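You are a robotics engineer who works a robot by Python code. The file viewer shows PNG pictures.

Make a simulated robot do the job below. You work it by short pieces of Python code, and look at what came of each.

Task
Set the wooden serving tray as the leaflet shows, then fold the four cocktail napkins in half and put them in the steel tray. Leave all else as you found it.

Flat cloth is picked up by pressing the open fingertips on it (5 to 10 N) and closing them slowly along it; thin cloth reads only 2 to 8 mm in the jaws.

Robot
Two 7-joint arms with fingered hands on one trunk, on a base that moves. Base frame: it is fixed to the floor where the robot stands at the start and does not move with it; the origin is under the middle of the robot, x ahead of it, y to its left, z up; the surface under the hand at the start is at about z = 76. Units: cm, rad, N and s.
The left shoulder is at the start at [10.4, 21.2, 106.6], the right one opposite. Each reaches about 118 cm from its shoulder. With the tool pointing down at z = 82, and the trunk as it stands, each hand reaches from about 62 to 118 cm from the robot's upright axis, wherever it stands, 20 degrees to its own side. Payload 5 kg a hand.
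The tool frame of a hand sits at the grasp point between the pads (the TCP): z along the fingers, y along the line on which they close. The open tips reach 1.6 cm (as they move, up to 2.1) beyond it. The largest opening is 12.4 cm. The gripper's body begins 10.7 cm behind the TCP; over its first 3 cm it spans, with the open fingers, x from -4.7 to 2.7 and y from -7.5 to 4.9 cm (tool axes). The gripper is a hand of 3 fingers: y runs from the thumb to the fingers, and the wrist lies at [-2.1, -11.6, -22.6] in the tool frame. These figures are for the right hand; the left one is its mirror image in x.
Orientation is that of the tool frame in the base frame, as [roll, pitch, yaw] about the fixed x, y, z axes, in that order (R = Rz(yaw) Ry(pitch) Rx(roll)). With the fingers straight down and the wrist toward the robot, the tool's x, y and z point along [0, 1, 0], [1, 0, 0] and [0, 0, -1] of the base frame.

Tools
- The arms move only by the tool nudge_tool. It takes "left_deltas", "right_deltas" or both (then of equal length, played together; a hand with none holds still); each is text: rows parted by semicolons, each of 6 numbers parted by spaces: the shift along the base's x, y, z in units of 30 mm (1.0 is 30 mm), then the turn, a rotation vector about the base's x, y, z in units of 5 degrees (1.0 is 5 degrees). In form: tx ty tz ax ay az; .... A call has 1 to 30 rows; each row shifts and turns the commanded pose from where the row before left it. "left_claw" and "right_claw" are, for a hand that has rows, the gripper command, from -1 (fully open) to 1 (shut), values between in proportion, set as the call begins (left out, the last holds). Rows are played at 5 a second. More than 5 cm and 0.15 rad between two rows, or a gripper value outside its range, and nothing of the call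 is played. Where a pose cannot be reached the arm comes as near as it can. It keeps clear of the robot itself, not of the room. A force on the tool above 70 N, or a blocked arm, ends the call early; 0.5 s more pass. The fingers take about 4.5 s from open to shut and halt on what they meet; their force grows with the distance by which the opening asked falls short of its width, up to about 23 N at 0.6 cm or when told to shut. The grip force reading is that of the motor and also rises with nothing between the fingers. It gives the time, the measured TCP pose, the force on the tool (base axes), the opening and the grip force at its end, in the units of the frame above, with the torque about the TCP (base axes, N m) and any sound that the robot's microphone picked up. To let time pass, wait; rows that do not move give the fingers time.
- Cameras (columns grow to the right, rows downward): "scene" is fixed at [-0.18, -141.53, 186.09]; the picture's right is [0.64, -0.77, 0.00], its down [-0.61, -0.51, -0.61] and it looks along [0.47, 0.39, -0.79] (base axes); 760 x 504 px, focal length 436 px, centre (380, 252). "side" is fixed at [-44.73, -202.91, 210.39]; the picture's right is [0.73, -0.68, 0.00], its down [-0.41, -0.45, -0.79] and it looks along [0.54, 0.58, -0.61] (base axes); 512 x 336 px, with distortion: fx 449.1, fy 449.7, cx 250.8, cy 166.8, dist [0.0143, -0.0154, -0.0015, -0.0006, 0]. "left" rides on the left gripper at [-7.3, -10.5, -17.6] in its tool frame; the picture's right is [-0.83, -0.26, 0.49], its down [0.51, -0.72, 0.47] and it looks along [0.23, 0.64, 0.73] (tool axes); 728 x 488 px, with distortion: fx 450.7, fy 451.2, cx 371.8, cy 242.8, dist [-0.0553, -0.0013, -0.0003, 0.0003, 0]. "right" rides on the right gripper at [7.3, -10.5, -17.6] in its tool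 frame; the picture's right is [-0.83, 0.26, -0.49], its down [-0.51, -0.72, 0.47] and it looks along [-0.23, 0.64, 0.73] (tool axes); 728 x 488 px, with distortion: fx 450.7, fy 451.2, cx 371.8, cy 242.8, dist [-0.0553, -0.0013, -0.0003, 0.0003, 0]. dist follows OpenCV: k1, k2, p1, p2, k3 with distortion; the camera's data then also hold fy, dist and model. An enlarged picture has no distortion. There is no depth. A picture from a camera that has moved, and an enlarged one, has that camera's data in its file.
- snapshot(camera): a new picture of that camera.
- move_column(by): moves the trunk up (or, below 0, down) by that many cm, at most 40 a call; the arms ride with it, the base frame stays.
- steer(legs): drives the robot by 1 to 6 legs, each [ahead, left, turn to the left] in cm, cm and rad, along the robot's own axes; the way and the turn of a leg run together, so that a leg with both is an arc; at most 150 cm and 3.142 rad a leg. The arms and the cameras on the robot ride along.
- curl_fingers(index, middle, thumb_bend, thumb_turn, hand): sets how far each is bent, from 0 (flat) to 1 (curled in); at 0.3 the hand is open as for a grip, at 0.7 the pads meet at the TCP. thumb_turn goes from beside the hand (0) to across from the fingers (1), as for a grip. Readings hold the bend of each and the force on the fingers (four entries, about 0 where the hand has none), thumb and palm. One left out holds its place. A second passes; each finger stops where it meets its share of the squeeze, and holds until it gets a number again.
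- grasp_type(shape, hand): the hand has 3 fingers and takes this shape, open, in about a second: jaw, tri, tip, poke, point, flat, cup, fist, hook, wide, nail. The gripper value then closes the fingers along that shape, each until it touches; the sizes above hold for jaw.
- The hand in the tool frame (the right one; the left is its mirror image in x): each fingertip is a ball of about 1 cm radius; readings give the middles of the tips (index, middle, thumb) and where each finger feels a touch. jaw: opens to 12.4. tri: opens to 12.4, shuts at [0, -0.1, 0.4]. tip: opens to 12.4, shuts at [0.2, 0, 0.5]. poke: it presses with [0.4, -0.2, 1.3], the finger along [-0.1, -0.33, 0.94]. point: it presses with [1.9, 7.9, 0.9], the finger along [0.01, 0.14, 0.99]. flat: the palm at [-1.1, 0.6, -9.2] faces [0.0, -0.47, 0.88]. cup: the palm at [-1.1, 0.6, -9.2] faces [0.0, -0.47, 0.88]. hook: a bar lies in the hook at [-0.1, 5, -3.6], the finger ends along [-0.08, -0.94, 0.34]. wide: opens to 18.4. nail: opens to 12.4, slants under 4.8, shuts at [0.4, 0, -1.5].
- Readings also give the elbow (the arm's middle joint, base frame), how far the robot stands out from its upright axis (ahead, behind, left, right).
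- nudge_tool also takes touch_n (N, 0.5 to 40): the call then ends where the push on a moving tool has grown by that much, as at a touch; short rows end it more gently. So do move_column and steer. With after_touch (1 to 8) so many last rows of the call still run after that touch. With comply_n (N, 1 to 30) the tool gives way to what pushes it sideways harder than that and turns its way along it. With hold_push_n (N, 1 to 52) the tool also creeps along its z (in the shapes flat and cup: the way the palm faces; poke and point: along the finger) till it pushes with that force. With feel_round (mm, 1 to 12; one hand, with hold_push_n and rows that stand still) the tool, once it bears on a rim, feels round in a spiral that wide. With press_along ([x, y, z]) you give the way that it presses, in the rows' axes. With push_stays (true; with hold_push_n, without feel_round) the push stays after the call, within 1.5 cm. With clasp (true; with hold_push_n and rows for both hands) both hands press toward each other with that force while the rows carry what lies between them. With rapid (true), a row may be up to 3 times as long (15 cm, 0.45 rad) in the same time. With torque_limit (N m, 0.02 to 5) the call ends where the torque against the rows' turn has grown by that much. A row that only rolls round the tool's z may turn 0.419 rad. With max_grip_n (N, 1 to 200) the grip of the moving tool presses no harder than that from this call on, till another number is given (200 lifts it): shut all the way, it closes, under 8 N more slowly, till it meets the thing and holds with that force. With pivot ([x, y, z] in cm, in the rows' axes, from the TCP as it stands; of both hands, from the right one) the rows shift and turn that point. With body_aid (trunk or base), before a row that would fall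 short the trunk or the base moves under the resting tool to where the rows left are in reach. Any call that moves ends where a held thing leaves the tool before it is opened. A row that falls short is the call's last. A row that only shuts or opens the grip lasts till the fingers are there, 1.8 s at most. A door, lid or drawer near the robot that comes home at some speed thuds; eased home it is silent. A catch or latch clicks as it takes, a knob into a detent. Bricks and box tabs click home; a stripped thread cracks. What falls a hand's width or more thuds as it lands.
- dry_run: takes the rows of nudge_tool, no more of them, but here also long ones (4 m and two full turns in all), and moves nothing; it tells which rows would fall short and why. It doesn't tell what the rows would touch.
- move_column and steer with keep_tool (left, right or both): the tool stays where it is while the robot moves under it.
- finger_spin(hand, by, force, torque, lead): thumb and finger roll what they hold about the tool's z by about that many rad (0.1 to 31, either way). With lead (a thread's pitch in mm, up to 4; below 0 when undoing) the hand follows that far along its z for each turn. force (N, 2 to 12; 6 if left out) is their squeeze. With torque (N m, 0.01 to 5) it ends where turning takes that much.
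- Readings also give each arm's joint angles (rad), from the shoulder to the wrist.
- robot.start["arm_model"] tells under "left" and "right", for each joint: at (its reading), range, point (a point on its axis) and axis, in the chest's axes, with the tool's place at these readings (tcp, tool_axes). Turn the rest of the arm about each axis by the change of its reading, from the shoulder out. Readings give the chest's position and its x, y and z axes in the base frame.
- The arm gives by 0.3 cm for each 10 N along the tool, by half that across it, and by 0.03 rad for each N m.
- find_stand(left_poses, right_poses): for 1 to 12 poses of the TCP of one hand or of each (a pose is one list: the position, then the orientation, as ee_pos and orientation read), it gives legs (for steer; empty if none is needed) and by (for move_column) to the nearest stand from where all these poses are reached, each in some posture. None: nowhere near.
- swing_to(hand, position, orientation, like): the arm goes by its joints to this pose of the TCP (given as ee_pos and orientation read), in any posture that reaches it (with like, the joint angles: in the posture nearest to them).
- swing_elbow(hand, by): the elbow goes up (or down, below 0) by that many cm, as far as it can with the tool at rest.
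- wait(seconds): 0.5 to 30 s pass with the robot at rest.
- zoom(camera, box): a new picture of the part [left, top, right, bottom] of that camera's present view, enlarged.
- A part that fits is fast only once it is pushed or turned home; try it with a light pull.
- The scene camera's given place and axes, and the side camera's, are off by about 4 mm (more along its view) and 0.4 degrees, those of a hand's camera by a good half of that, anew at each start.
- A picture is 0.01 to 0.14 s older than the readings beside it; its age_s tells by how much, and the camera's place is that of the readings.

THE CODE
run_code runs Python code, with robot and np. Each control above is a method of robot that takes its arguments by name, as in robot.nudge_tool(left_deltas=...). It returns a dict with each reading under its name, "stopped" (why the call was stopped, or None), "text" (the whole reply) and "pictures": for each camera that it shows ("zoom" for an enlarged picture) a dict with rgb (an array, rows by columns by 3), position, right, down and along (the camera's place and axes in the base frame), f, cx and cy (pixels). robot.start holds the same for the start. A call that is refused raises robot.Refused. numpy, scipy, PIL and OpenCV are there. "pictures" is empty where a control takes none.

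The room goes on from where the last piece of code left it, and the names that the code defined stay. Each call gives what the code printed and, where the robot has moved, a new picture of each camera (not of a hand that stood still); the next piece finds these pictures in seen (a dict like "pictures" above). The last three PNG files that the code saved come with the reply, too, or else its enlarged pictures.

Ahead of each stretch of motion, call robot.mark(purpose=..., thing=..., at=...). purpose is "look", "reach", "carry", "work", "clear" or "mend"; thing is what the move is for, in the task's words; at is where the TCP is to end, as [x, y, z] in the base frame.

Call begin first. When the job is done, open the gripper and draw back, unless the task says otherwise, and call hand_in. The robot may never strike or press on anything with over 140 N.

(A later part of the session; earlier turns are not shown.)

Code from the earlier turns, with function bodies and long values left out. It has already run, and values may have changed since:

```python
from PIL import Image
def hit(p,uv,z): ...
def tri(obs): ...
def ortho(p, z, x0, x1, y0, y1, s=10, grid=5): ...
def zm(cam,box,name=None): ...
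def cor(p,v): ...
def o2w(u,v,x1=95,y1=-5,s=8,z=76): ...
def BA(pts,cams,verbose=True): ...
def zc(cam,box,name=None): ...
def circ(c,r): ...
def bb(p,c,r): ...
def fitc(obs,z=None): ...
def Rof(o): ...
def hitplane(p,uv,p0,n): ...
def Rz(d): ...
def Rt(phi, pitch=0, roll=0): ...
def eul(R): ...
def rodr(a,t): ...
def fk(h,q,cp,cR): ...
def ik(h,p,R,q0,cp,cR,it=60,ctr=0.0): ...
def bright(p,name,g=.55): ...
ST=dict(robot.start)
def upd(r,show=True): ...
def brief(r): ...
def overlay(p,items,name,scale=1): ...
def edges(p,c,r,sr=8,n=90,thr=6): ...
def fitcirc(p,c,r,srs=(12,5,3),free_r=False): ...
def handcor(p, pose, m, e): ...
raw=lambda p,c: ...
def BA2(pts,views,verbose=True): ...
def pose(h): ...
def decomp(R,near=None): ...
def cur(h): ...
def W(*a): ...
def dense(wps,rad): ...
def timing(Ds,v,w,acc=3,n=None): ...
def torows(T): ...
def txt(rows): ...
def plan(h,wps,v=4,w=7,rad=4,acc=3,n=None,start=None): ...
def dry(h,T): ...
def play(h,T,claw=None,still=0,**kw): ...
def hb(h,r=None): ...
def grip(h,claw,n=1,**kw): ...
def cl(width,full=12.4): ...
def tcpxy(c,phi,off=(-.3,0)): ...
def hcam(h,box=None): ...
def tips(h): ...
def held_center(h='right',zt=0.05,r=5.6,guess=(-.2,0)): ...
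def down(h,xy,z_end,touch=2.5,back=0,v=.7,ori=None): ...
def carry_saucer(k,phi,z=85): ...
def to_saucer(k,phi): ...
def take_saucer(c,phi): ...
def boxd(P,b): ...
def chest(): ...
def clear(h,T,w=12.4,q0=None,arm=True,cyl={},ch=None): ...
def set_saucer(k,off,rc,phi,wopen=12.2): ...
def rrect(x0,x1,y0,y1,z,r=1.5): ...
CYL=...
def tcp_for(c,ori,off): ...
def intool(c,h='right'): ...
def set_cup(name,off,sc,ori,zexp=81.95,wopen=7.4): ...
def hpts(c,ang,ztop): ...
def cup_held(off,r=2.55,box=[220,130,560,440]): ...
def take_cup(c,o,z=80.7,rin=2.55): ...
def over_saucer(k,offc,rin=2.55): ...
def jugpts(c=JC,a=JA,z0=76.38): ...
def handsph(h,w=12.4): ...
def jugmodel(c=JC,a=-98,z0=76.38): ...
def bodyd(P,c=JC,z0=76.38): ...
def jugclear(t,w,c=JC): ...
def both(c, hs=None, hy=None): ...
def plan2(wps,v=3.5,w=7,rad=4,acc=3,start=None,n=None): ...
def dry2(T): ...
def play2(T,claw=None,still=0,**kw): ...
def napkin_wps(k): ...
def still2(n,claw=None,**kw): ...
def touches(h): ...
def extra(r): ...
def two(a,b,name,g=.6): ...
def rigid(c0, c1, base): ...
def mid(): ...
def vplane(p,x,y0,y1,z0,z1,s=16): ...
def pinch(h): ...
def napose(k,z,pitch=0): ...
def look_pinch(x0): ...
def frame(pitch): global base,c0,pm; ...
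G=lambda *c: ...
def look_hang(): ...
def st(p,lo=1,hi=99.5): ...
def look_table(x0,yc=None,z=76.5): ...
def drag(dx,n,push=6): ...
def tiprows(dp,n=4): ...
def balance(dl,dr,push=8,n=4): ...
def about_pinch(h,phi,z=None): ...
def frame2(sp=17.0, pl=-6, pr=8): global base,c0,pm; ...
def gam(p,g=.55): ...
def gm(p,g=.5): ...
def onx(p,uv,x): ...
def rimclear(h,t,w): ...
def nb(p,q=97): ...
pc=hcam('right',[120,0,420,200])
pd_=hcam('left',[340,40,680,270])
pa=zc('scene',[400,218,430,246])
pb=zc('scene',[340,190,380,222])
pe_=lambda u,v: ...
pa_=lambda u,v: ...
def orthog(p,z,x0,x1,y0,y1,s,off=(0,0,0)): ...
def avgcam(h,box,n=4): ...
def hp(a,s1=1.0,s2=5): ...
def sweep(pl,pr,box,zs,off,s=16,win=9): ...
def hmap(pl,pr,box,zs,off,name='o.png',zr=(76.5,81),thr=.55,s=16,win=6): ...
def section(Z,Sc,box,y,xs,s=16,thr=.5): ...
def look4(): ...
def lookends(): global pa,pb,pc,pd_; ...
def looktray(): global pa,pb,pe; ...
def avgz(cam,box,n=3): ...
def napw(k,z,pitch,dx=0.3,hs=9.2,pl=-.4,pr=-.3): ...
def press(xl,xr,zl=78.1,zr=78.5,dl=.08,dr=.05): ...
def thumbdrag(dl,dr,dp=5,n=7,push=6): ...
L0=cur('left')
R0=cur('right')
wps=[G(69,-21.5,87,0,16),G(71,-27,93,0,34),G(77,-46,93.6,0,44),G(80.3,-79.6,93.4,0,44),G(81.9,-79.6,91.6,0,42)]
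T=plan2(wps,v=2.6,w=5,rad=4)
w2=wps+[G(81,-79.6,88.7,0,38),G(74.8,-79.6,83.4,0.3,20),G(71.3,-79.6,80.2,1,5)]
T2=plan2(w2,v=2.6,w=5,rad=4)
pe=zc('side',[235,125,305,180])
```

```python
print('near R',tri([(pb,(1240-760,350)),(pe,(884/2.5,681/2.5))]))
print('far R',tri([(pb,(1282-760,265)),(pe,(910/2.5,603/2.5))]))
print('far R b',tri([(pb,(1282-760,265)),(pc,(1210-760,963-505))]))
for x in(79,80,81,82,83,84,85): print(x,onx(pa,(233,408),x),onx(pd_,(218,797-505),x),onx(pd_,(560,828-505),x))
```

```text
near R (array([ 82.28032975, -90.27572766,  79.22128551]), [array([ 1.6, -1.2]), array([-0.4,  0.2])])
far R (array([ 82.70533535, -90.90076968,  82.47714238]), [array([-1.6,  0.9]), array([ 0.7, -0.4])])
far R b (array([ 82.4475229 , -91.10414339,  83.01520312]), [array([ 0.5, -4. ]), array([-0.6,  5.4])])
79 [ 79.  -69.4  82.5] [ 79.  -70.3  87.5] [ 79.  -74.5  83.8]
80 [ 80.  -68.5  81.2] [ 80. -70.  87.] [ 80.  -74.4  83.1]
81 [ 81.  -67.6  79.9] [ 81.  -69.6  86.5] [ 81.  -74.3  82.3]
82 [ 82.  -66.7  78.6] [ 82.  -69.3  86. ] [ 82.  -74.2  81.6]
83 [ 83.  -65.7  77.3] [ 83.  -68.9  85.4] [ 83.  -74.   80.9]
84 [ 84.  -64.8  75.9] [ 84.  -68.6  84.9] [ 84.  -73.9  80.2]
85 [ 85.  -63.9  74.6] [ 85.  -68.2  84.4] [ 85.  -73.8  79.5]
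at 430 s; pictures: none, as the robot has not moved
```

```python
print(ST['left_bend'],ST['right_bend'],ST['left_fingertips'],ST['right_fingertips'])
p1=avgcam('right',[0,30,180,190],3); p2=avgcam('left',[590,40,728,170],3); p3=avgcam('left',[330,250,480,440],3); p4=avgcam('right',[300,270,440,440],3)
I=Image.new('RGB',(1460,980)); I.paste(nb(p1),(0,0)); I.paste(nb(p2),(730,0)); I.paste(nb(p3),(0,490)); I.paste(nb(p4),(730,490)); I.save('a.png')
```

```text
[0.65, 0.72, 0.7, 1.0] [0.7, 0.72, 0.69, 1.0] [[-0.8, 1.93, 0.43], [1.6, 0.1, 0.43], [-0.29, 0.04, 0.17]] [[0.68, 0.97, 0.45], [-1.6, 0.04, 0.44], [0.07, -0.96, 0.17]]
at 430 s; pictures: a.png
```

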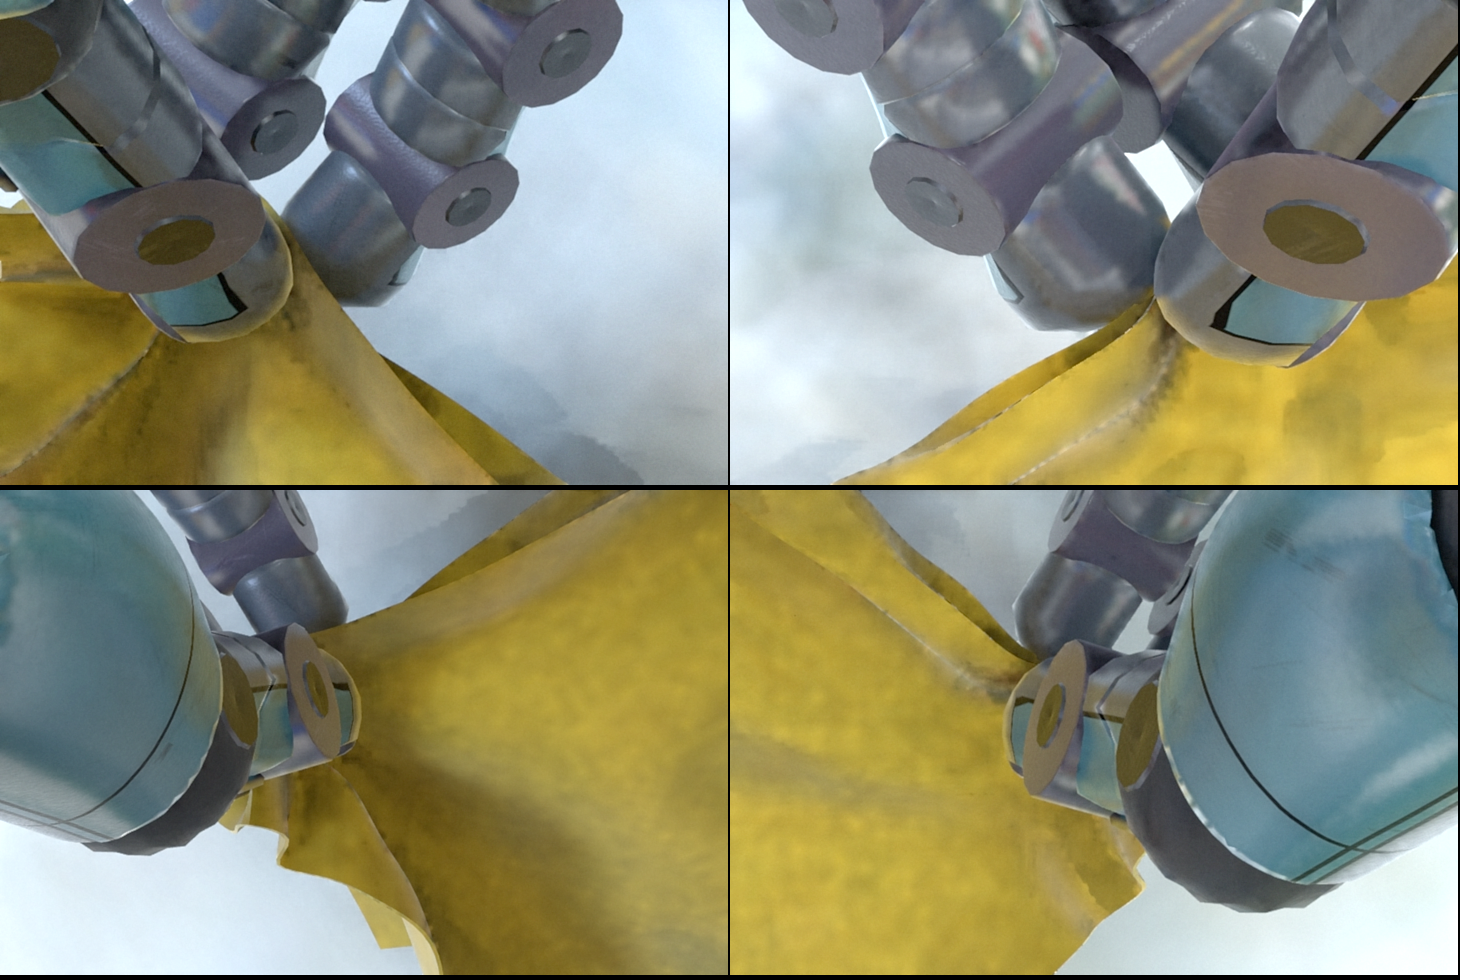

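```python
wps=[G(81.9,-79.6,89.3,0,39),G(79.7,-79.6,87.3,0,34),G(80.6,-79.6,85.9,0,31),G(77.3,-79.6,83.0,0,19),G(73,-79.6,80.6,-2.5,7)]
T=plan2(wps,v=.9,w=3,rad=.8)
print(len(T['left']),dry2(T).split('\n')[0],clear('right',T['right'],1.0,cyl=CYL),clear('left',T['left'],1.0,cyl=CYL),[rimclear(h,T[h][-1],1) for h in T])
robot.mark(purpose='carry',thing='yellow napkin',at=[73,-79.6,80.6])
r=play2(T)
look_table(58,-80,z=77.4)
pa=zc('scene',[340,180,400,220]); I=Image.new('RGB',(1520,505)); I.paste(gm(pa,.6),(0,0)); I.paste(nb(hcam('right',[0,0,330,220])),(760,0)); I.save('a.png')
```

```text
21 every row is in reach {'shelf': (3.9, 19, 16), 'wall': (1.3, 3, 9), 'jmargin': 0.81, 'ikerr': 0.0} {'shelf': (3.8, 20, 16), 'leaflet': (5.9, 20, 16), 'wall': (1.9, 3, 9), 'br1': (5.2, 20, 16), 'jmargin': 0.55, 'ikerr': 0.0} [(np.float64(2.6), 3, np.float64(6.0)), (np.float64(2.4), 3, np.float64(6.5))]
t=434.3 left [72.6, -70.68, 80.71, -10.7, 7.08, 0.92] F [-0.1, 0.1, 0.0] w 0.0 gf 23.4 ff [0.0, 0.0, 0.0, 0.0, 0.1, 0.0] stop: None
t=434.3 right [72.56, -88.16, 80.98, 5.61, 6.68, -1.33] F [0.8, 0.6, -0.4] w 0.0 gf 23.0 ff [0.0, 0.0, 0.1, 0.1, 0.1, 0.0] stop: None
at 434 s; pictures: scene, right, left, side, c.png, a.png
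```

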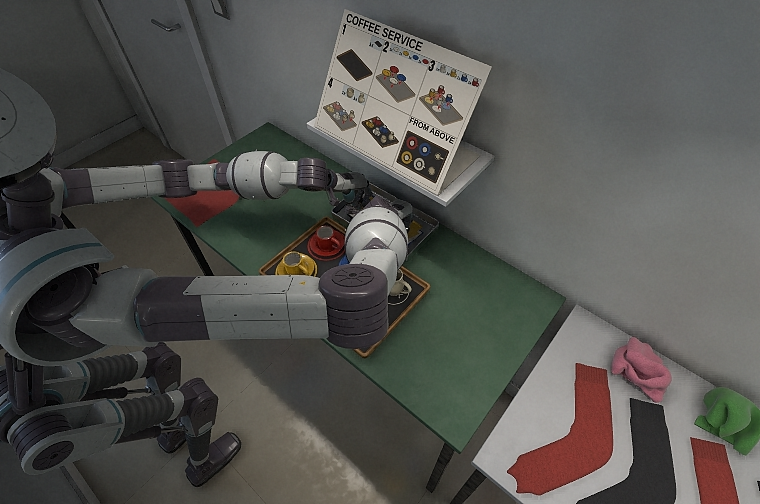

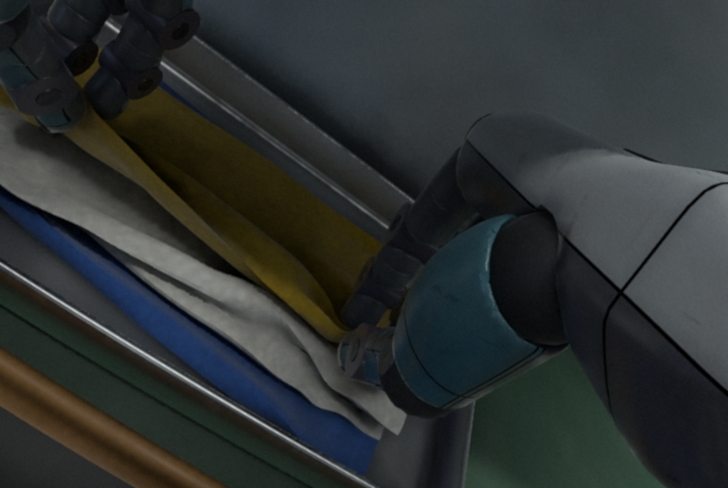

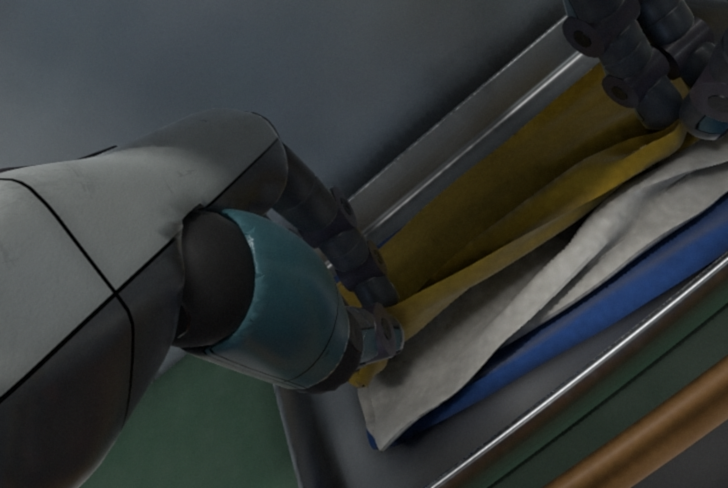

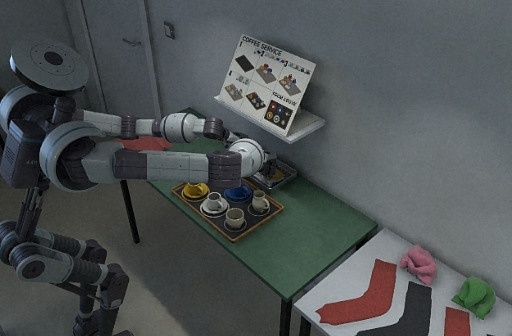

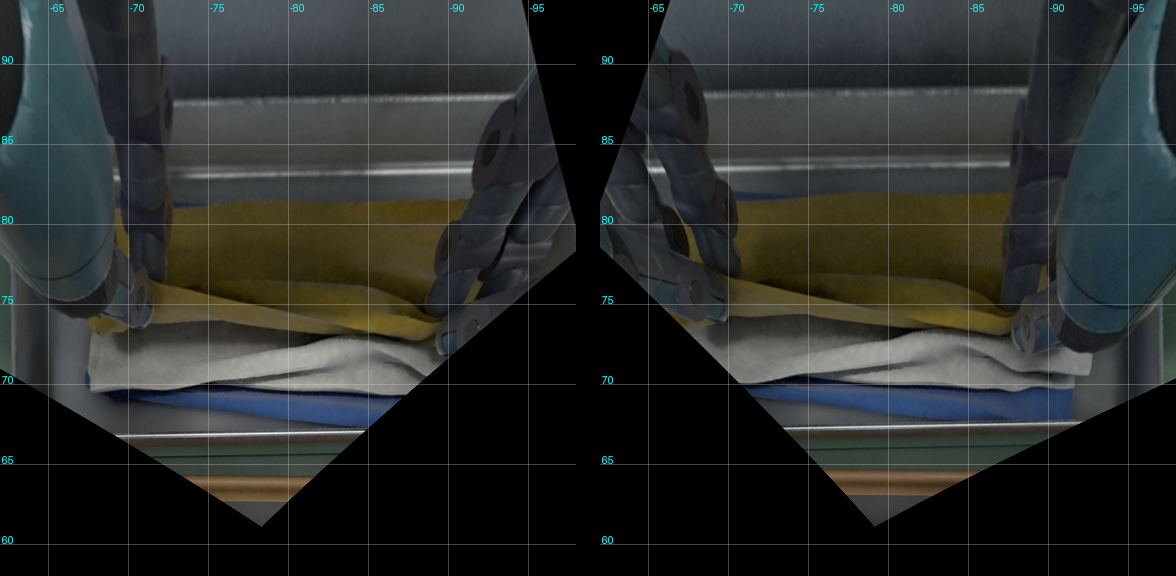

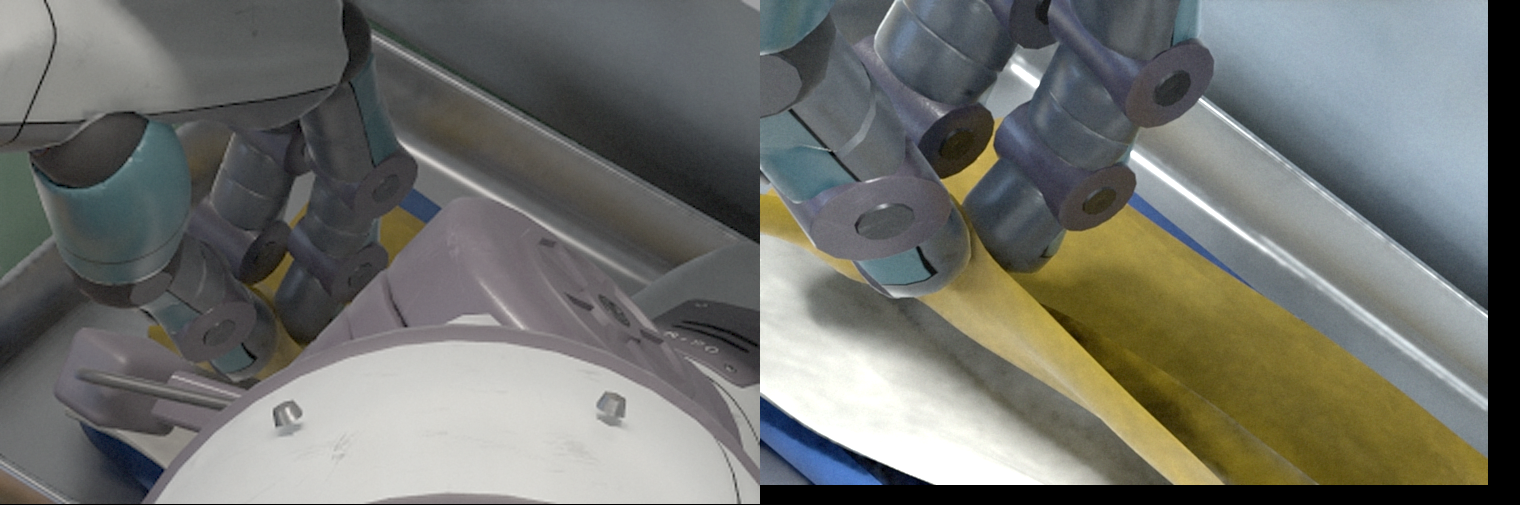

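```python
p1=avgcam('right',[120,70,400,290],4); p2=avgcam('left',[370,50,660,290],4); p3=avgz('scene',[398,214,432,238],3); p4=avgz('side',[258,160,298,190],3)
def st2(p,lo=2,hi=60):
    x=np.asarray(p['rgb']).astype(float); g=x[...,0]+x[...,1]; m=(x[...,2]<.55*x[...,0]); 
    a,b=np.percentile(g[m],[1,97]) if m.sum()>500 else (g.min(),g.max())
    return Image.fromarray((255*np.clip((g-a*.8)/(b-a*.8),0,1)**.7).astype(np.uint8)).convert('RGB')
I=Image.new('RGB',(1520,1010)); I.paste(st2(p2),(0,0)); I.paste(st2(p1),(760,0)); I.paste(gm(p3,.5),(0,505)); I.paste(gm(p4,.5).resize((760,504),Image.BICUBIC),(760,505)); I.save('a.png')
```

```text
at 434 s; pictures: a.png
```

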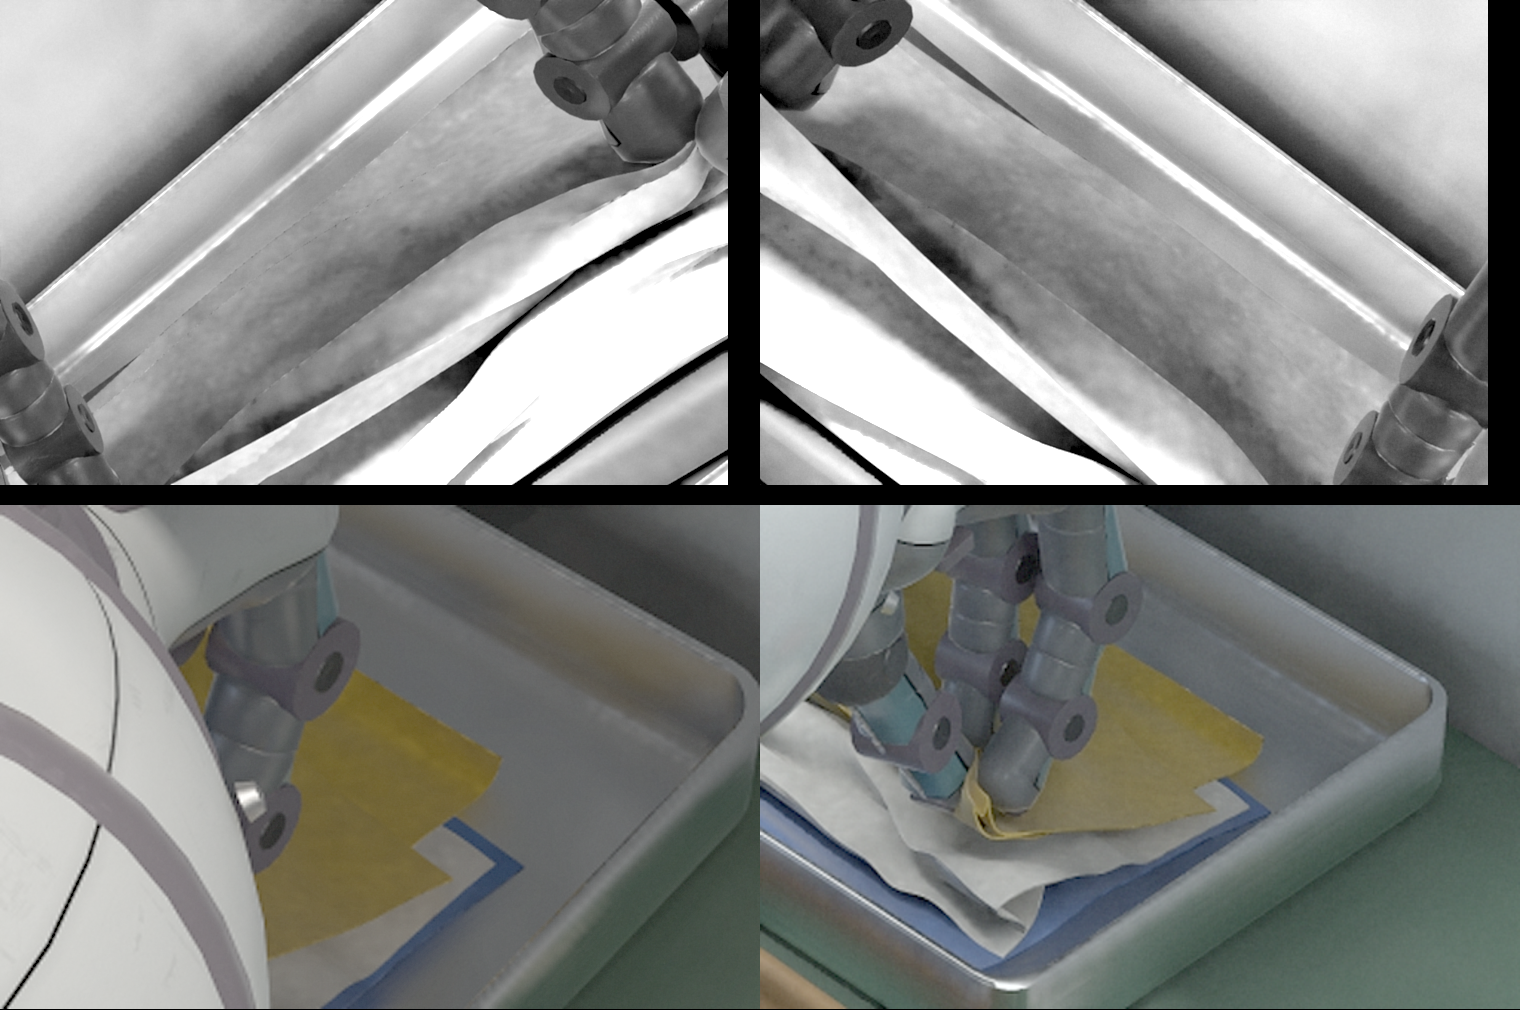

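```python
robot.mark(purpose='work',thing='yellow napkin',at=[72.6,-70.7,80.7])
r=upd(robot.curl_fingers(middle=0.52,hand='left'),False); hb('left',r); print(ST['left_bend'],ST['left_fingertips'])
pa=zc('scene',[340,180,400,220]); I=Image.new('RGB',(1520,1000)); I.paste(gm(pa,.6),(0,0)); I.paste(nb(hcam('right',[0,0,270,180])),(760,0)); I.paste(nb(hcam('left',[280,220,520,420])),(0,505)); I.paste(gm(zc('side',[222,140,262,170]),.5).resize((760,495)),(760,505)); I.save('a.png')
```

```text
t=435.6 left [72.62, -70.69, 80.71, -10.72, 7.08, 1.04] F [-0.2, 0.0, -0.2] w 0.4 gf 0.0 ff [0.0, 0.0, 0.0, 0.0, 0.1, 0.1] stop: None
[0.64, 0.63, 0.7, 1.0] [[-0.78, 2.08, 0.46], [1.52, 2.31, 0.27], [-0.21, 0.28, 0.06]]
at 436 s; pictures: scene, left, side, a.png
```

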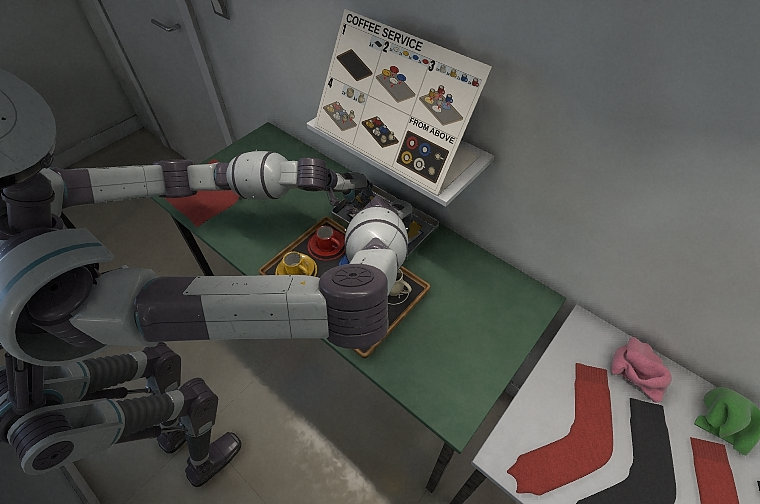

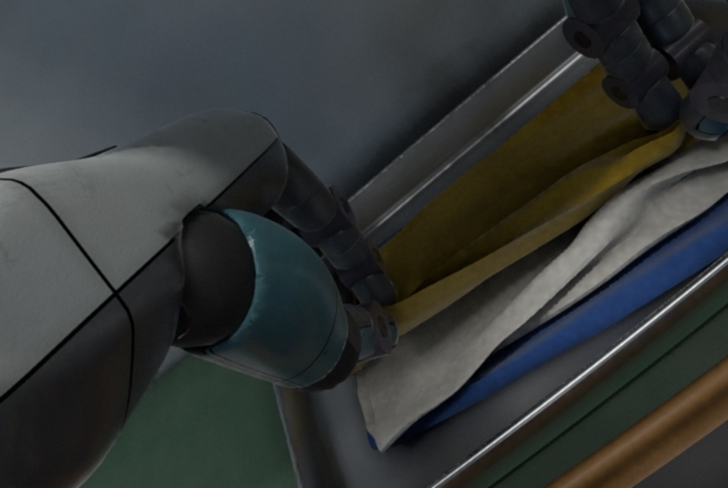

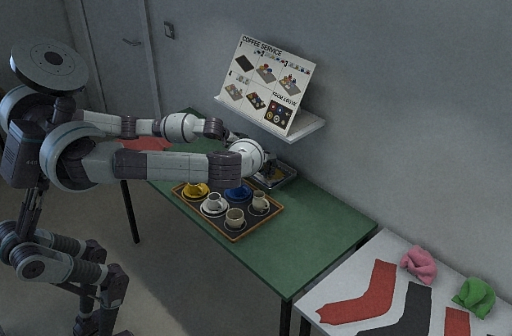

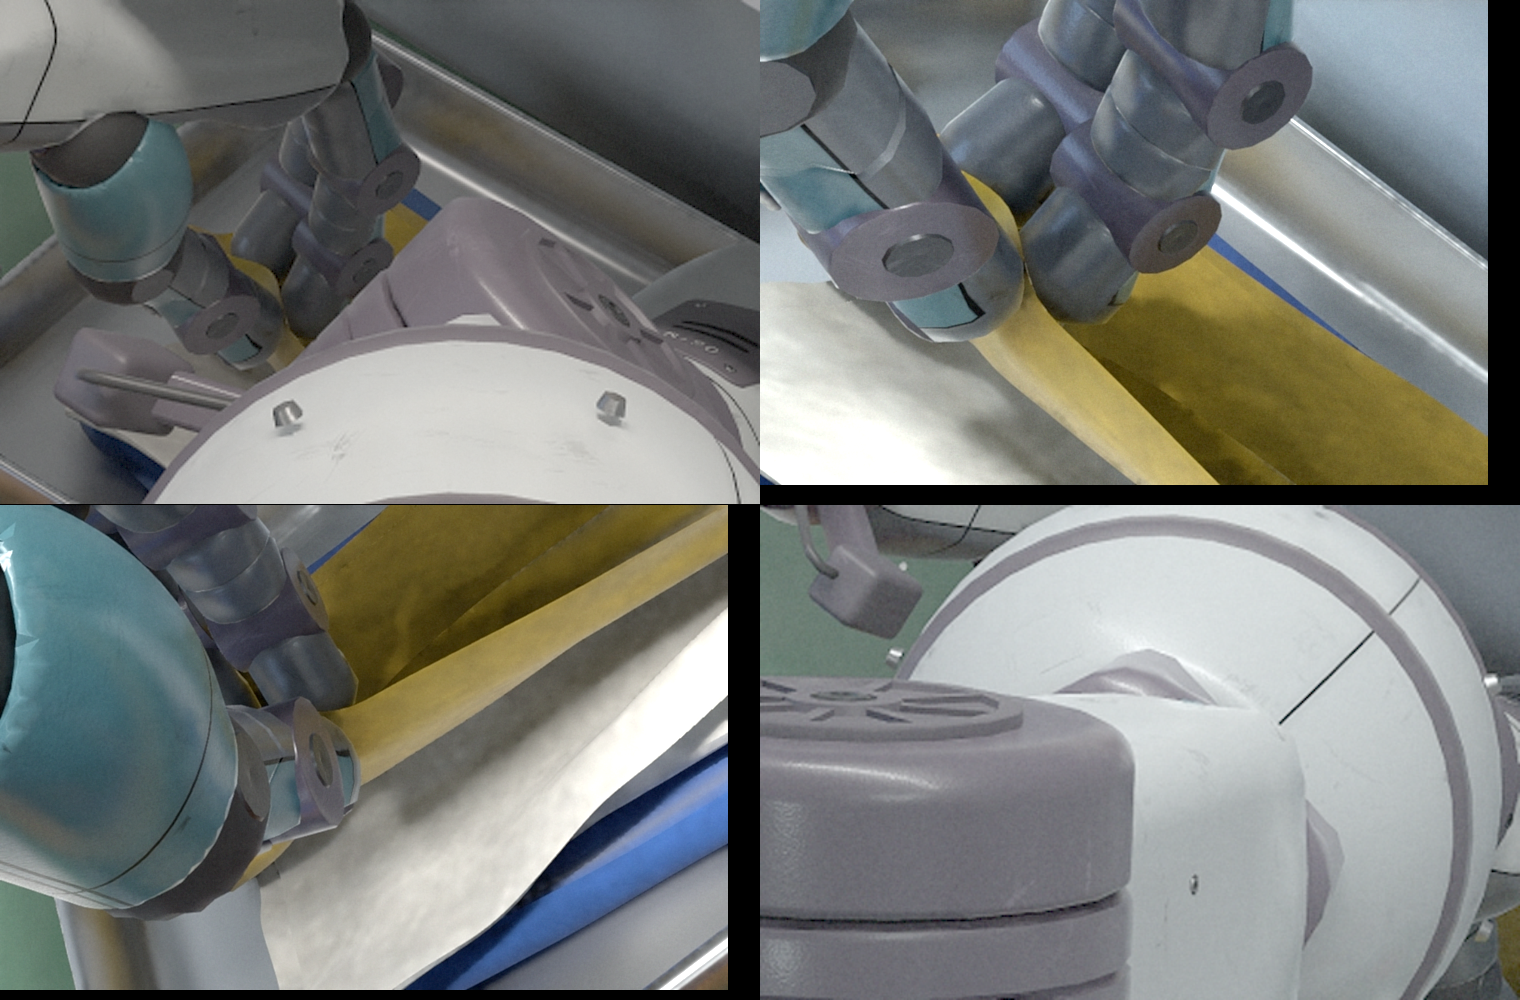

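```python
robot.mark(purpose='mend',thing='yellow napkin',at=[81.9,-79.6,90.6])
wps=[G(77.3,-79.6,84.6,0,22),G(81,-79.6,88.8,0,36),G(82,-79.6,90.6,0,41)]
T=plan2(wps,v=1.4,w=4,rad=2)
print(len(T['left']),clear('right',T['right'],1.0,cyl=CYL),clear('left',T['left'],2.5,cyl=CYL))
r=play2(T,still=1)
look_hang(); lookends()
```

```text
13 {'shelf': (3.8, 0, 16), 'leaflet': (5.9, 1, 16), 'wall': (1.4, 12, 9), 'jmargin': 0.55, 'ikerr': 0.0} {'shelf': (3.8, 0, 16), 'leaflet': (5.9, 0, 16), 'wall': (2.0, 12, 9), 'br1': (5.2, 0, 16), 'jmargin': 0.56, 'ikerr': 0.0}
t=439.0 left [81.27, -70.69, 90.23, -10.15, 40.26, 6.31] F [0.0, 0.1, -0.6] w 0.4 gf 0.1 ff [0.0, 0.1, 0.0, 0.1, 0.1, 0.0] stop: None
t=439.0 right [81.83, -88.18, 90.86, 10.38, 40.51, -6.86] F [2.4, 1.6, -0.7] w 0.0 gf 22.8 ff [0.0, 0.0, 0.0, 0.1, 0.0, 0.0] stop: None
at 439 s; pictures: scene, right, left, side, a.png, b.png
```

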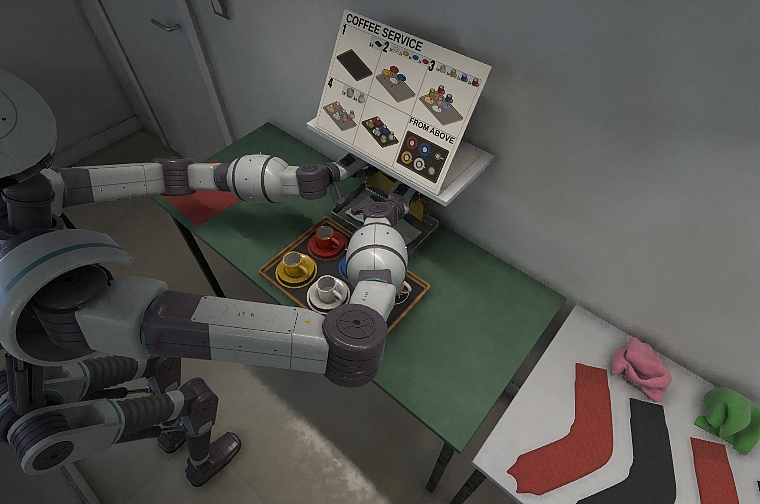

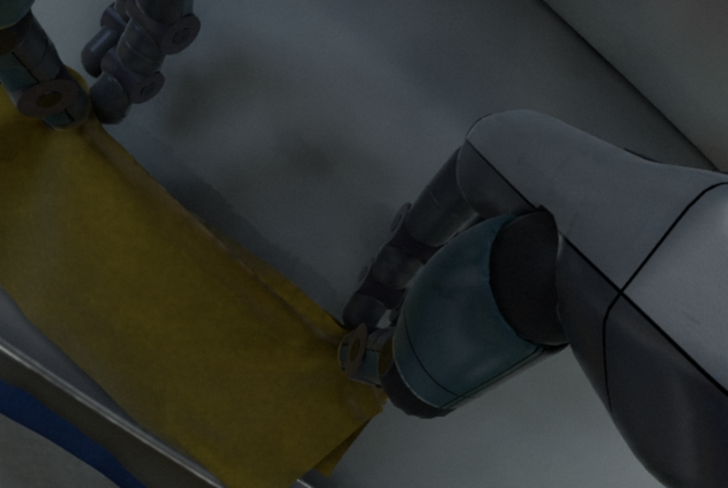

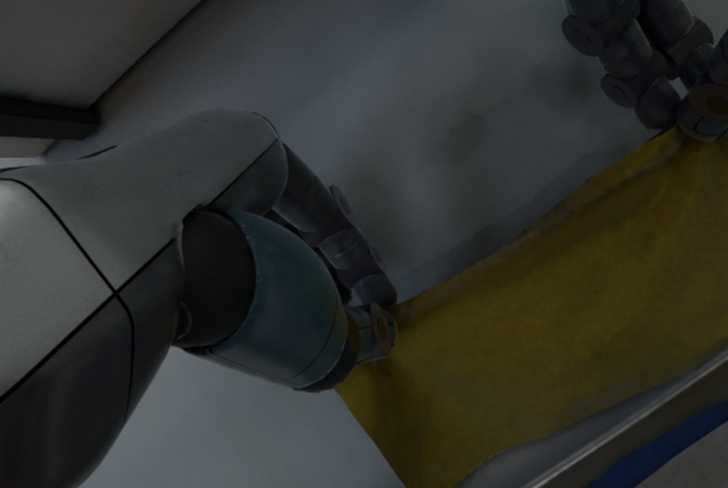

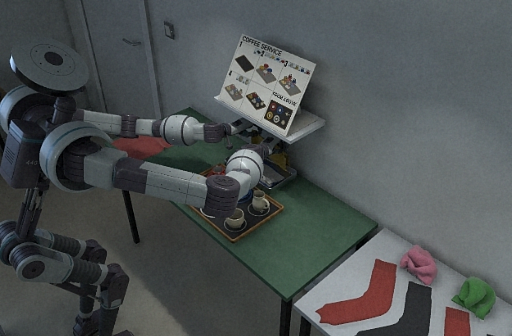

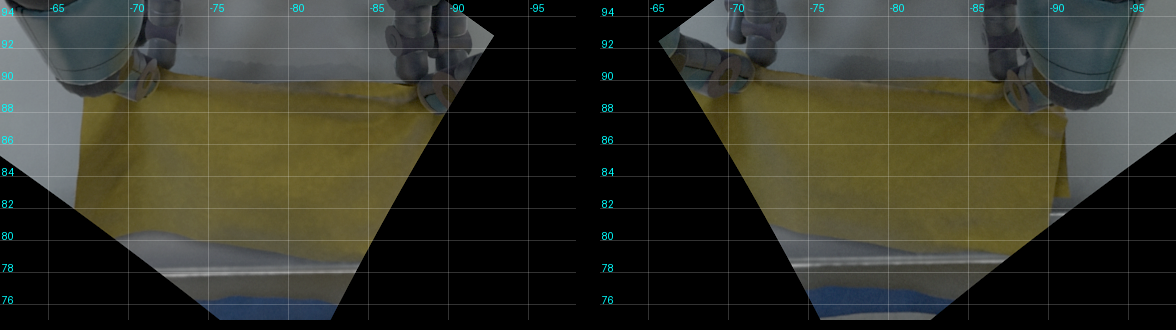

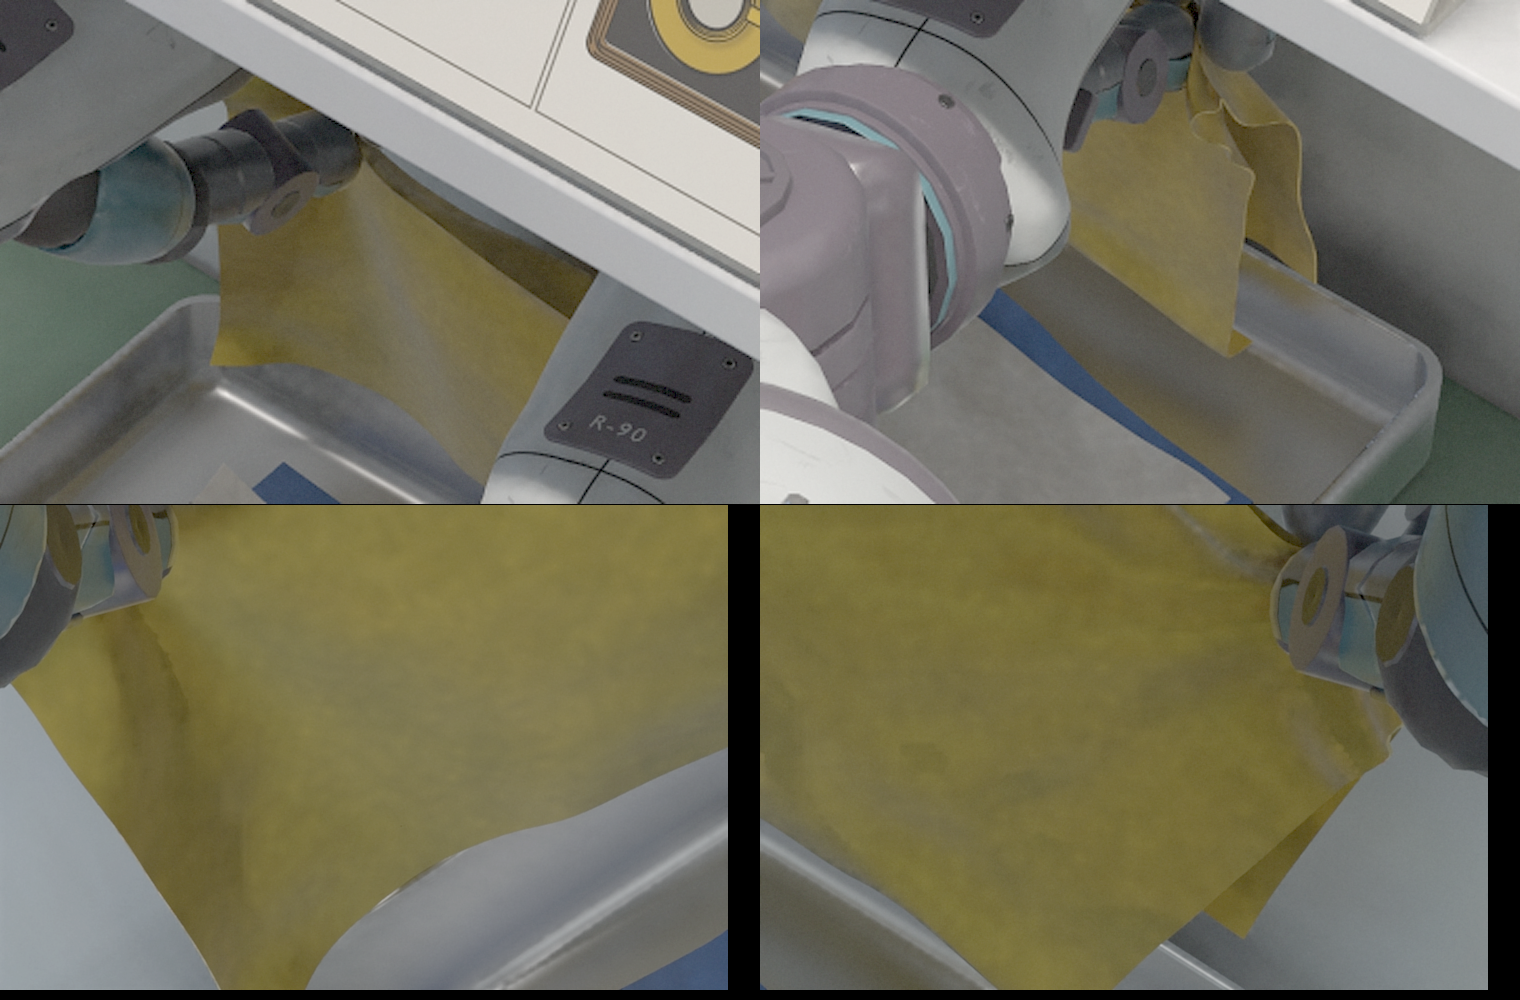

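```python
def Gl(dzl,*c):
    g=G(*c); g['left'][2]+=dzl; return g
wps=[Gl(-1.1,81.9,-79.6,89.2,0,38),Gl(-.9,79.5,-79.6,87.4,0,32),Gl(-.4,75,-79.6,84.0,0,20),Gl(0,70.9,-79.6,80.4,0,5)]
T=plan2(wps,v=1.2,w=3,rad=2)
print(len(T['left']),dry2(T).split('\n')[0],clear('right',T['right'],1.0,cyl=CYL),clear('left',T['left'],2.5,cyl=CYL),[rimclear(h,T[h][-1],1) for h in T],[rimclear(h,T[h][-1],3.3) for h in T])
robot.mark(purpose='carry',thing='yellow napkin',at=[70.9,-79.6,80.4])
r=play2(T)
look_table(58,-80,z=77.4)
p3=avgz('scene',[398,214,432,238],2); p4=avgz('side',[258,160,298,190],2); pa=zc('scene',[340,180,400,220])
I=Image.new('RGB',(1520,1010)); I.paste(gm(pa,.6),(0,0)); I.paste(nb(hcam('right',[0,0,330,220])),(760,0)); I.paste(gm(p3,.5),(0,505)); I.paste(gm(p4,.5).resize((760,504),Image.BICUBIC),(760,505)); I.save('a.png')
```

```text
17 every row is in reach {'shelf': (4.2, 16, 16), 'wall': (1.3, 2, 9), 'jmargin': 0.79, 'ikerr': 0.0} {'shelf': (4.9, 16, 16), 'wall': (1.9, 2, 9), 'br1': (5.7, 0, 14), 'rcup': (4.8, 16, 4), 'jmargin': 0.56, 'ikerr': 0.0} [(np.float64(0.9), 3, np.float64(7.8)), (np.float64(1.2), 3, np.float64(7.5))] [(np.float64(0.7), 2, np.float64(7.8)), (np.float64(1.0), 3, np.float64(7.5))]
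t=443.5 left [70.14, -70.73, 80.53, -7.98, 5.02, 0.92] F [-0.1, 0.2, -0.2] w 0.4 gf 0.1 ff [0.0, 0.1, 0.0, 0.0, 0.0, 0.0] stop: None
t=443.5 right [70.92, -88.17, 80.69, 7.93, 5.13, -0.81] F [0.5, 0.2, -0.6] w 0.0 gf 22.8 ff [0.0, 0.0, 0.1, 0.0, 0.0, 0.1] stop: None
at 444 s; pictures: scene, right, left, side, c.png, a.png
```

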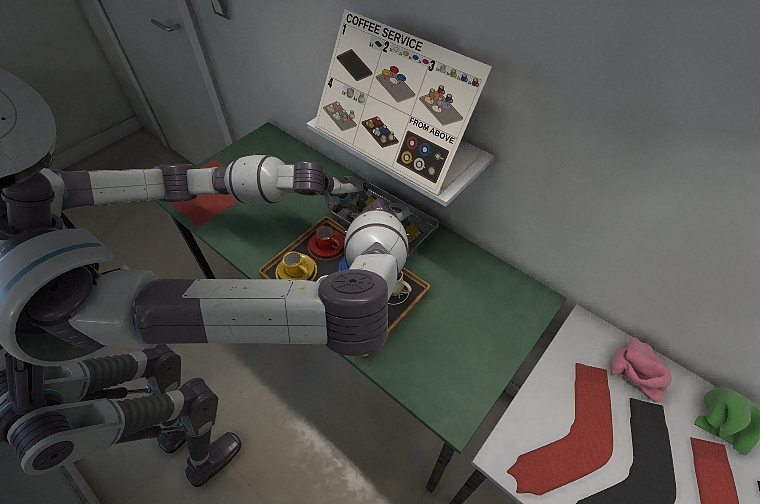

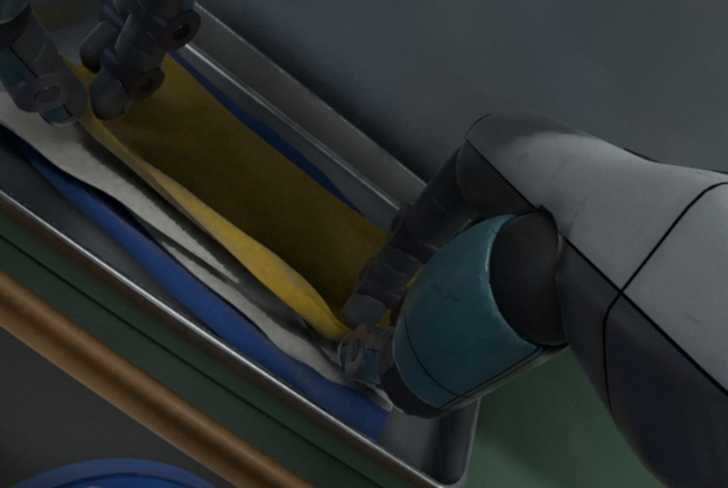

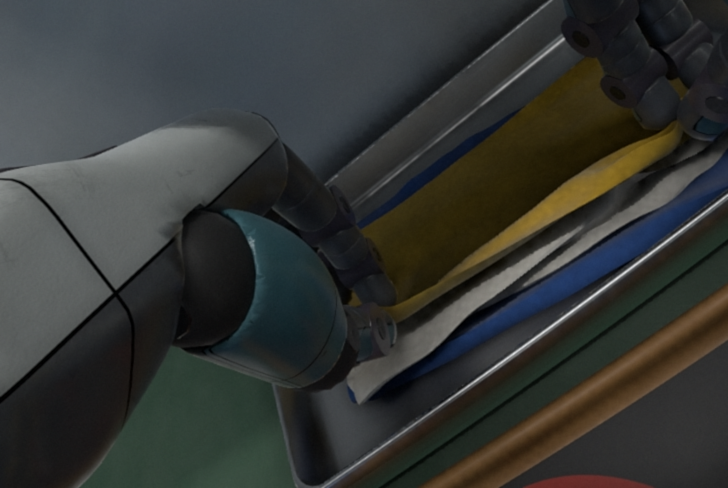

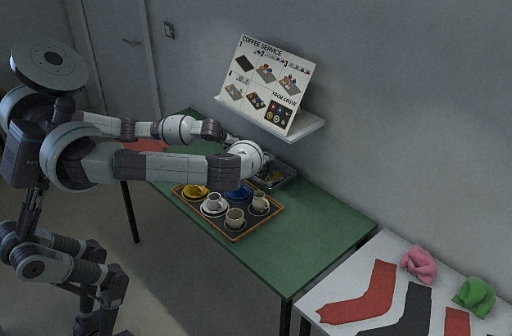

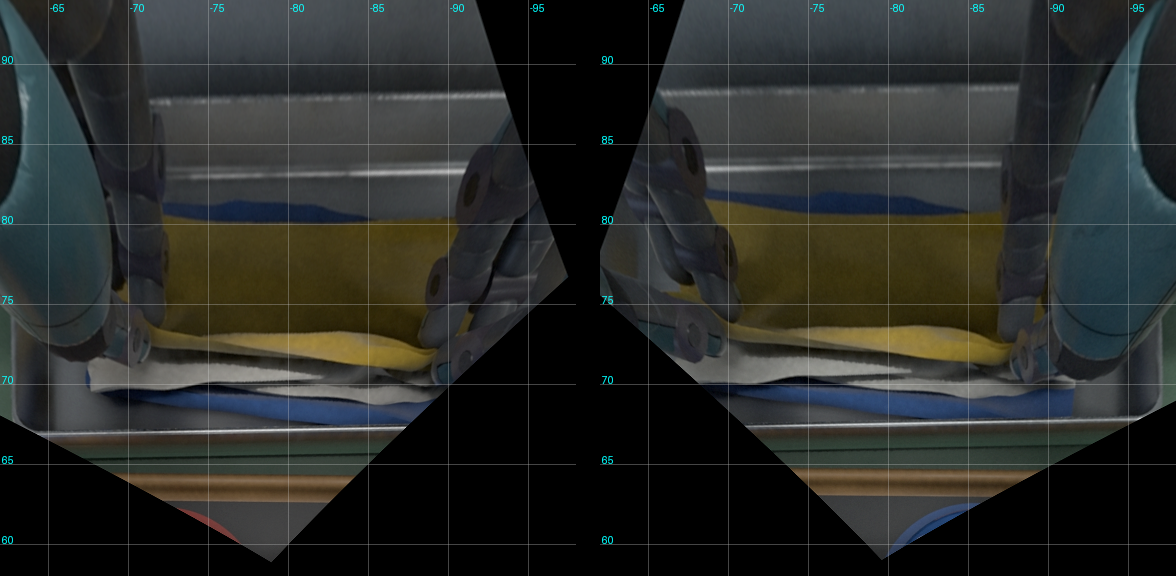

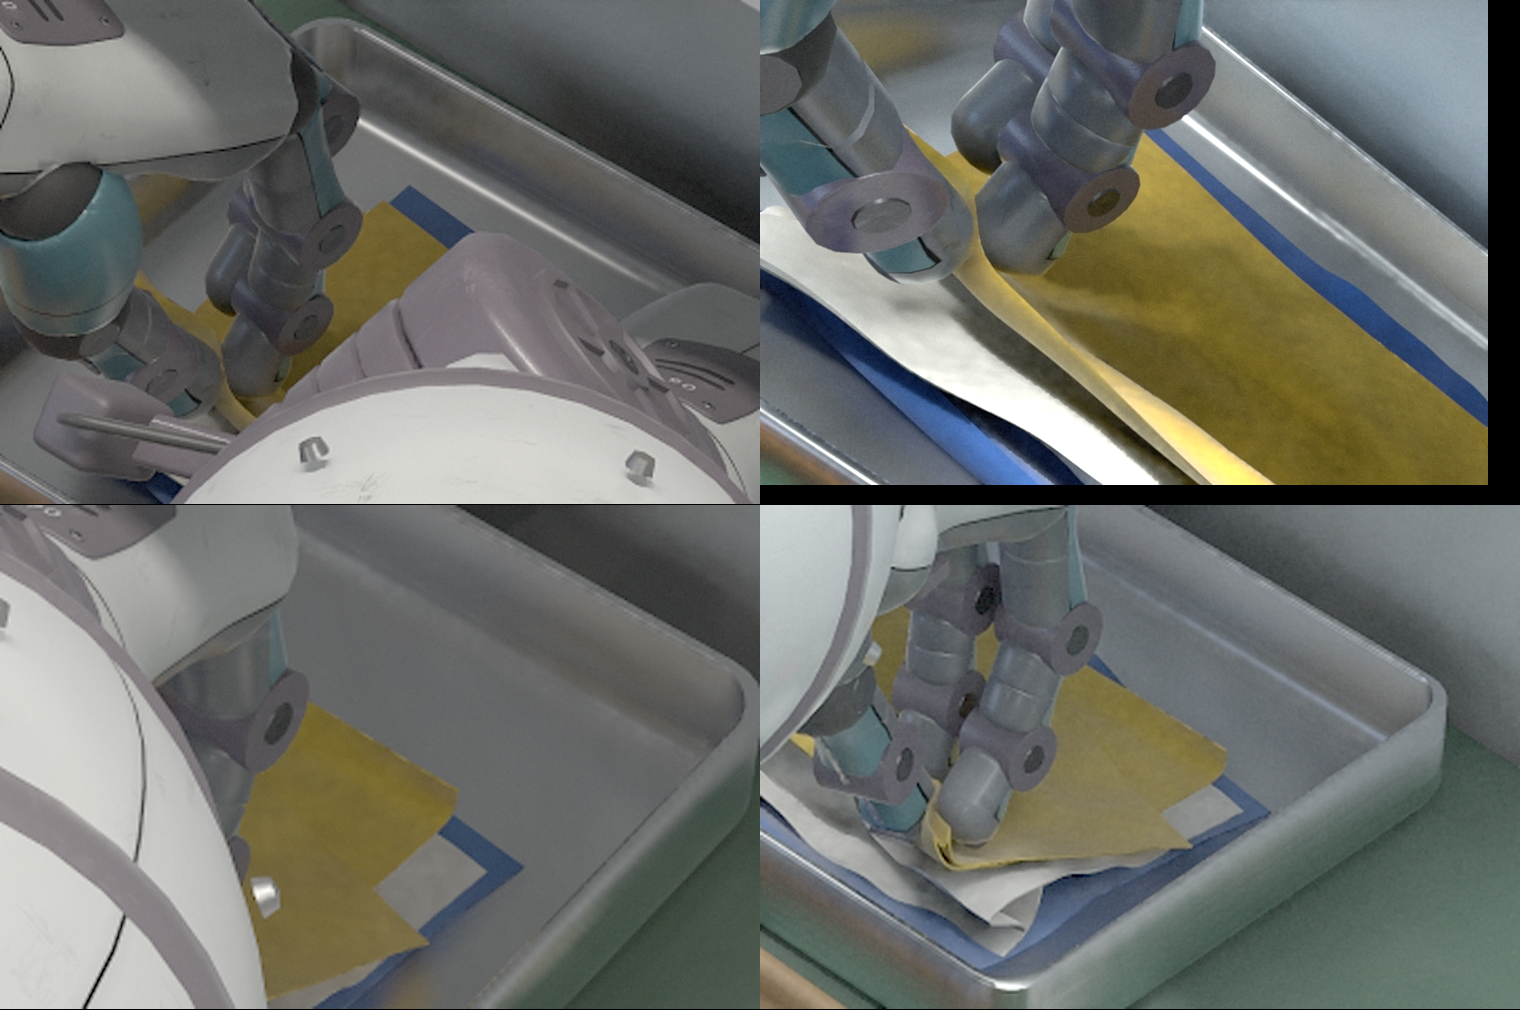

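```python
robot.mark(purpose='work',thing='yellow napkin',at=[74.2,-88,79])
R0=cur('right'); R1=W(71.3,-88.0,79.0,7,-1)
T=plan('right',[R1],v=.6,w=2,rad=1,n=4)
print(clear('right',T,1.0),rimclear('right',R1,1),clear('right',np.array([W(74.2,-87.7,79,7,-1)]),6))
r=play('right',T,still=1); extra(r)
p4=avgz('side',[258,160,298,190],2); gm(p4,.5).resize((1024,672),Image.BICUBIC).save('a.png')
```

```text
{'shelf': (3.0, 4, 16), 'leaflet': (5.3, 4, 16), 'br2': (5.7, 4, 16), 'jmargin': 0.55, 'ikerr': 0.0} (np.float64(0.7), 3, np.float64(6.0)) {'shelf': (2.0, 0, 16), 'leaflet': (4.4, 0, 16), 'wall': (4.8, 0, 9), 'br2': (4.1, 0, 16), 'jmargin': 0.5, 'ikerr': 0.0}
t=444.7 right [71.36, -87.95, 79.08, 7.18, -0.84, 0.29] F [0.5, 0.0, 0.0] w 0.0 gf 23.1 ff [0.0, 0.1, 0.0, 0.1, 0.0, 0.0] stop: None
[]
at 445 s; pictures: scene, right, side, a.png
```

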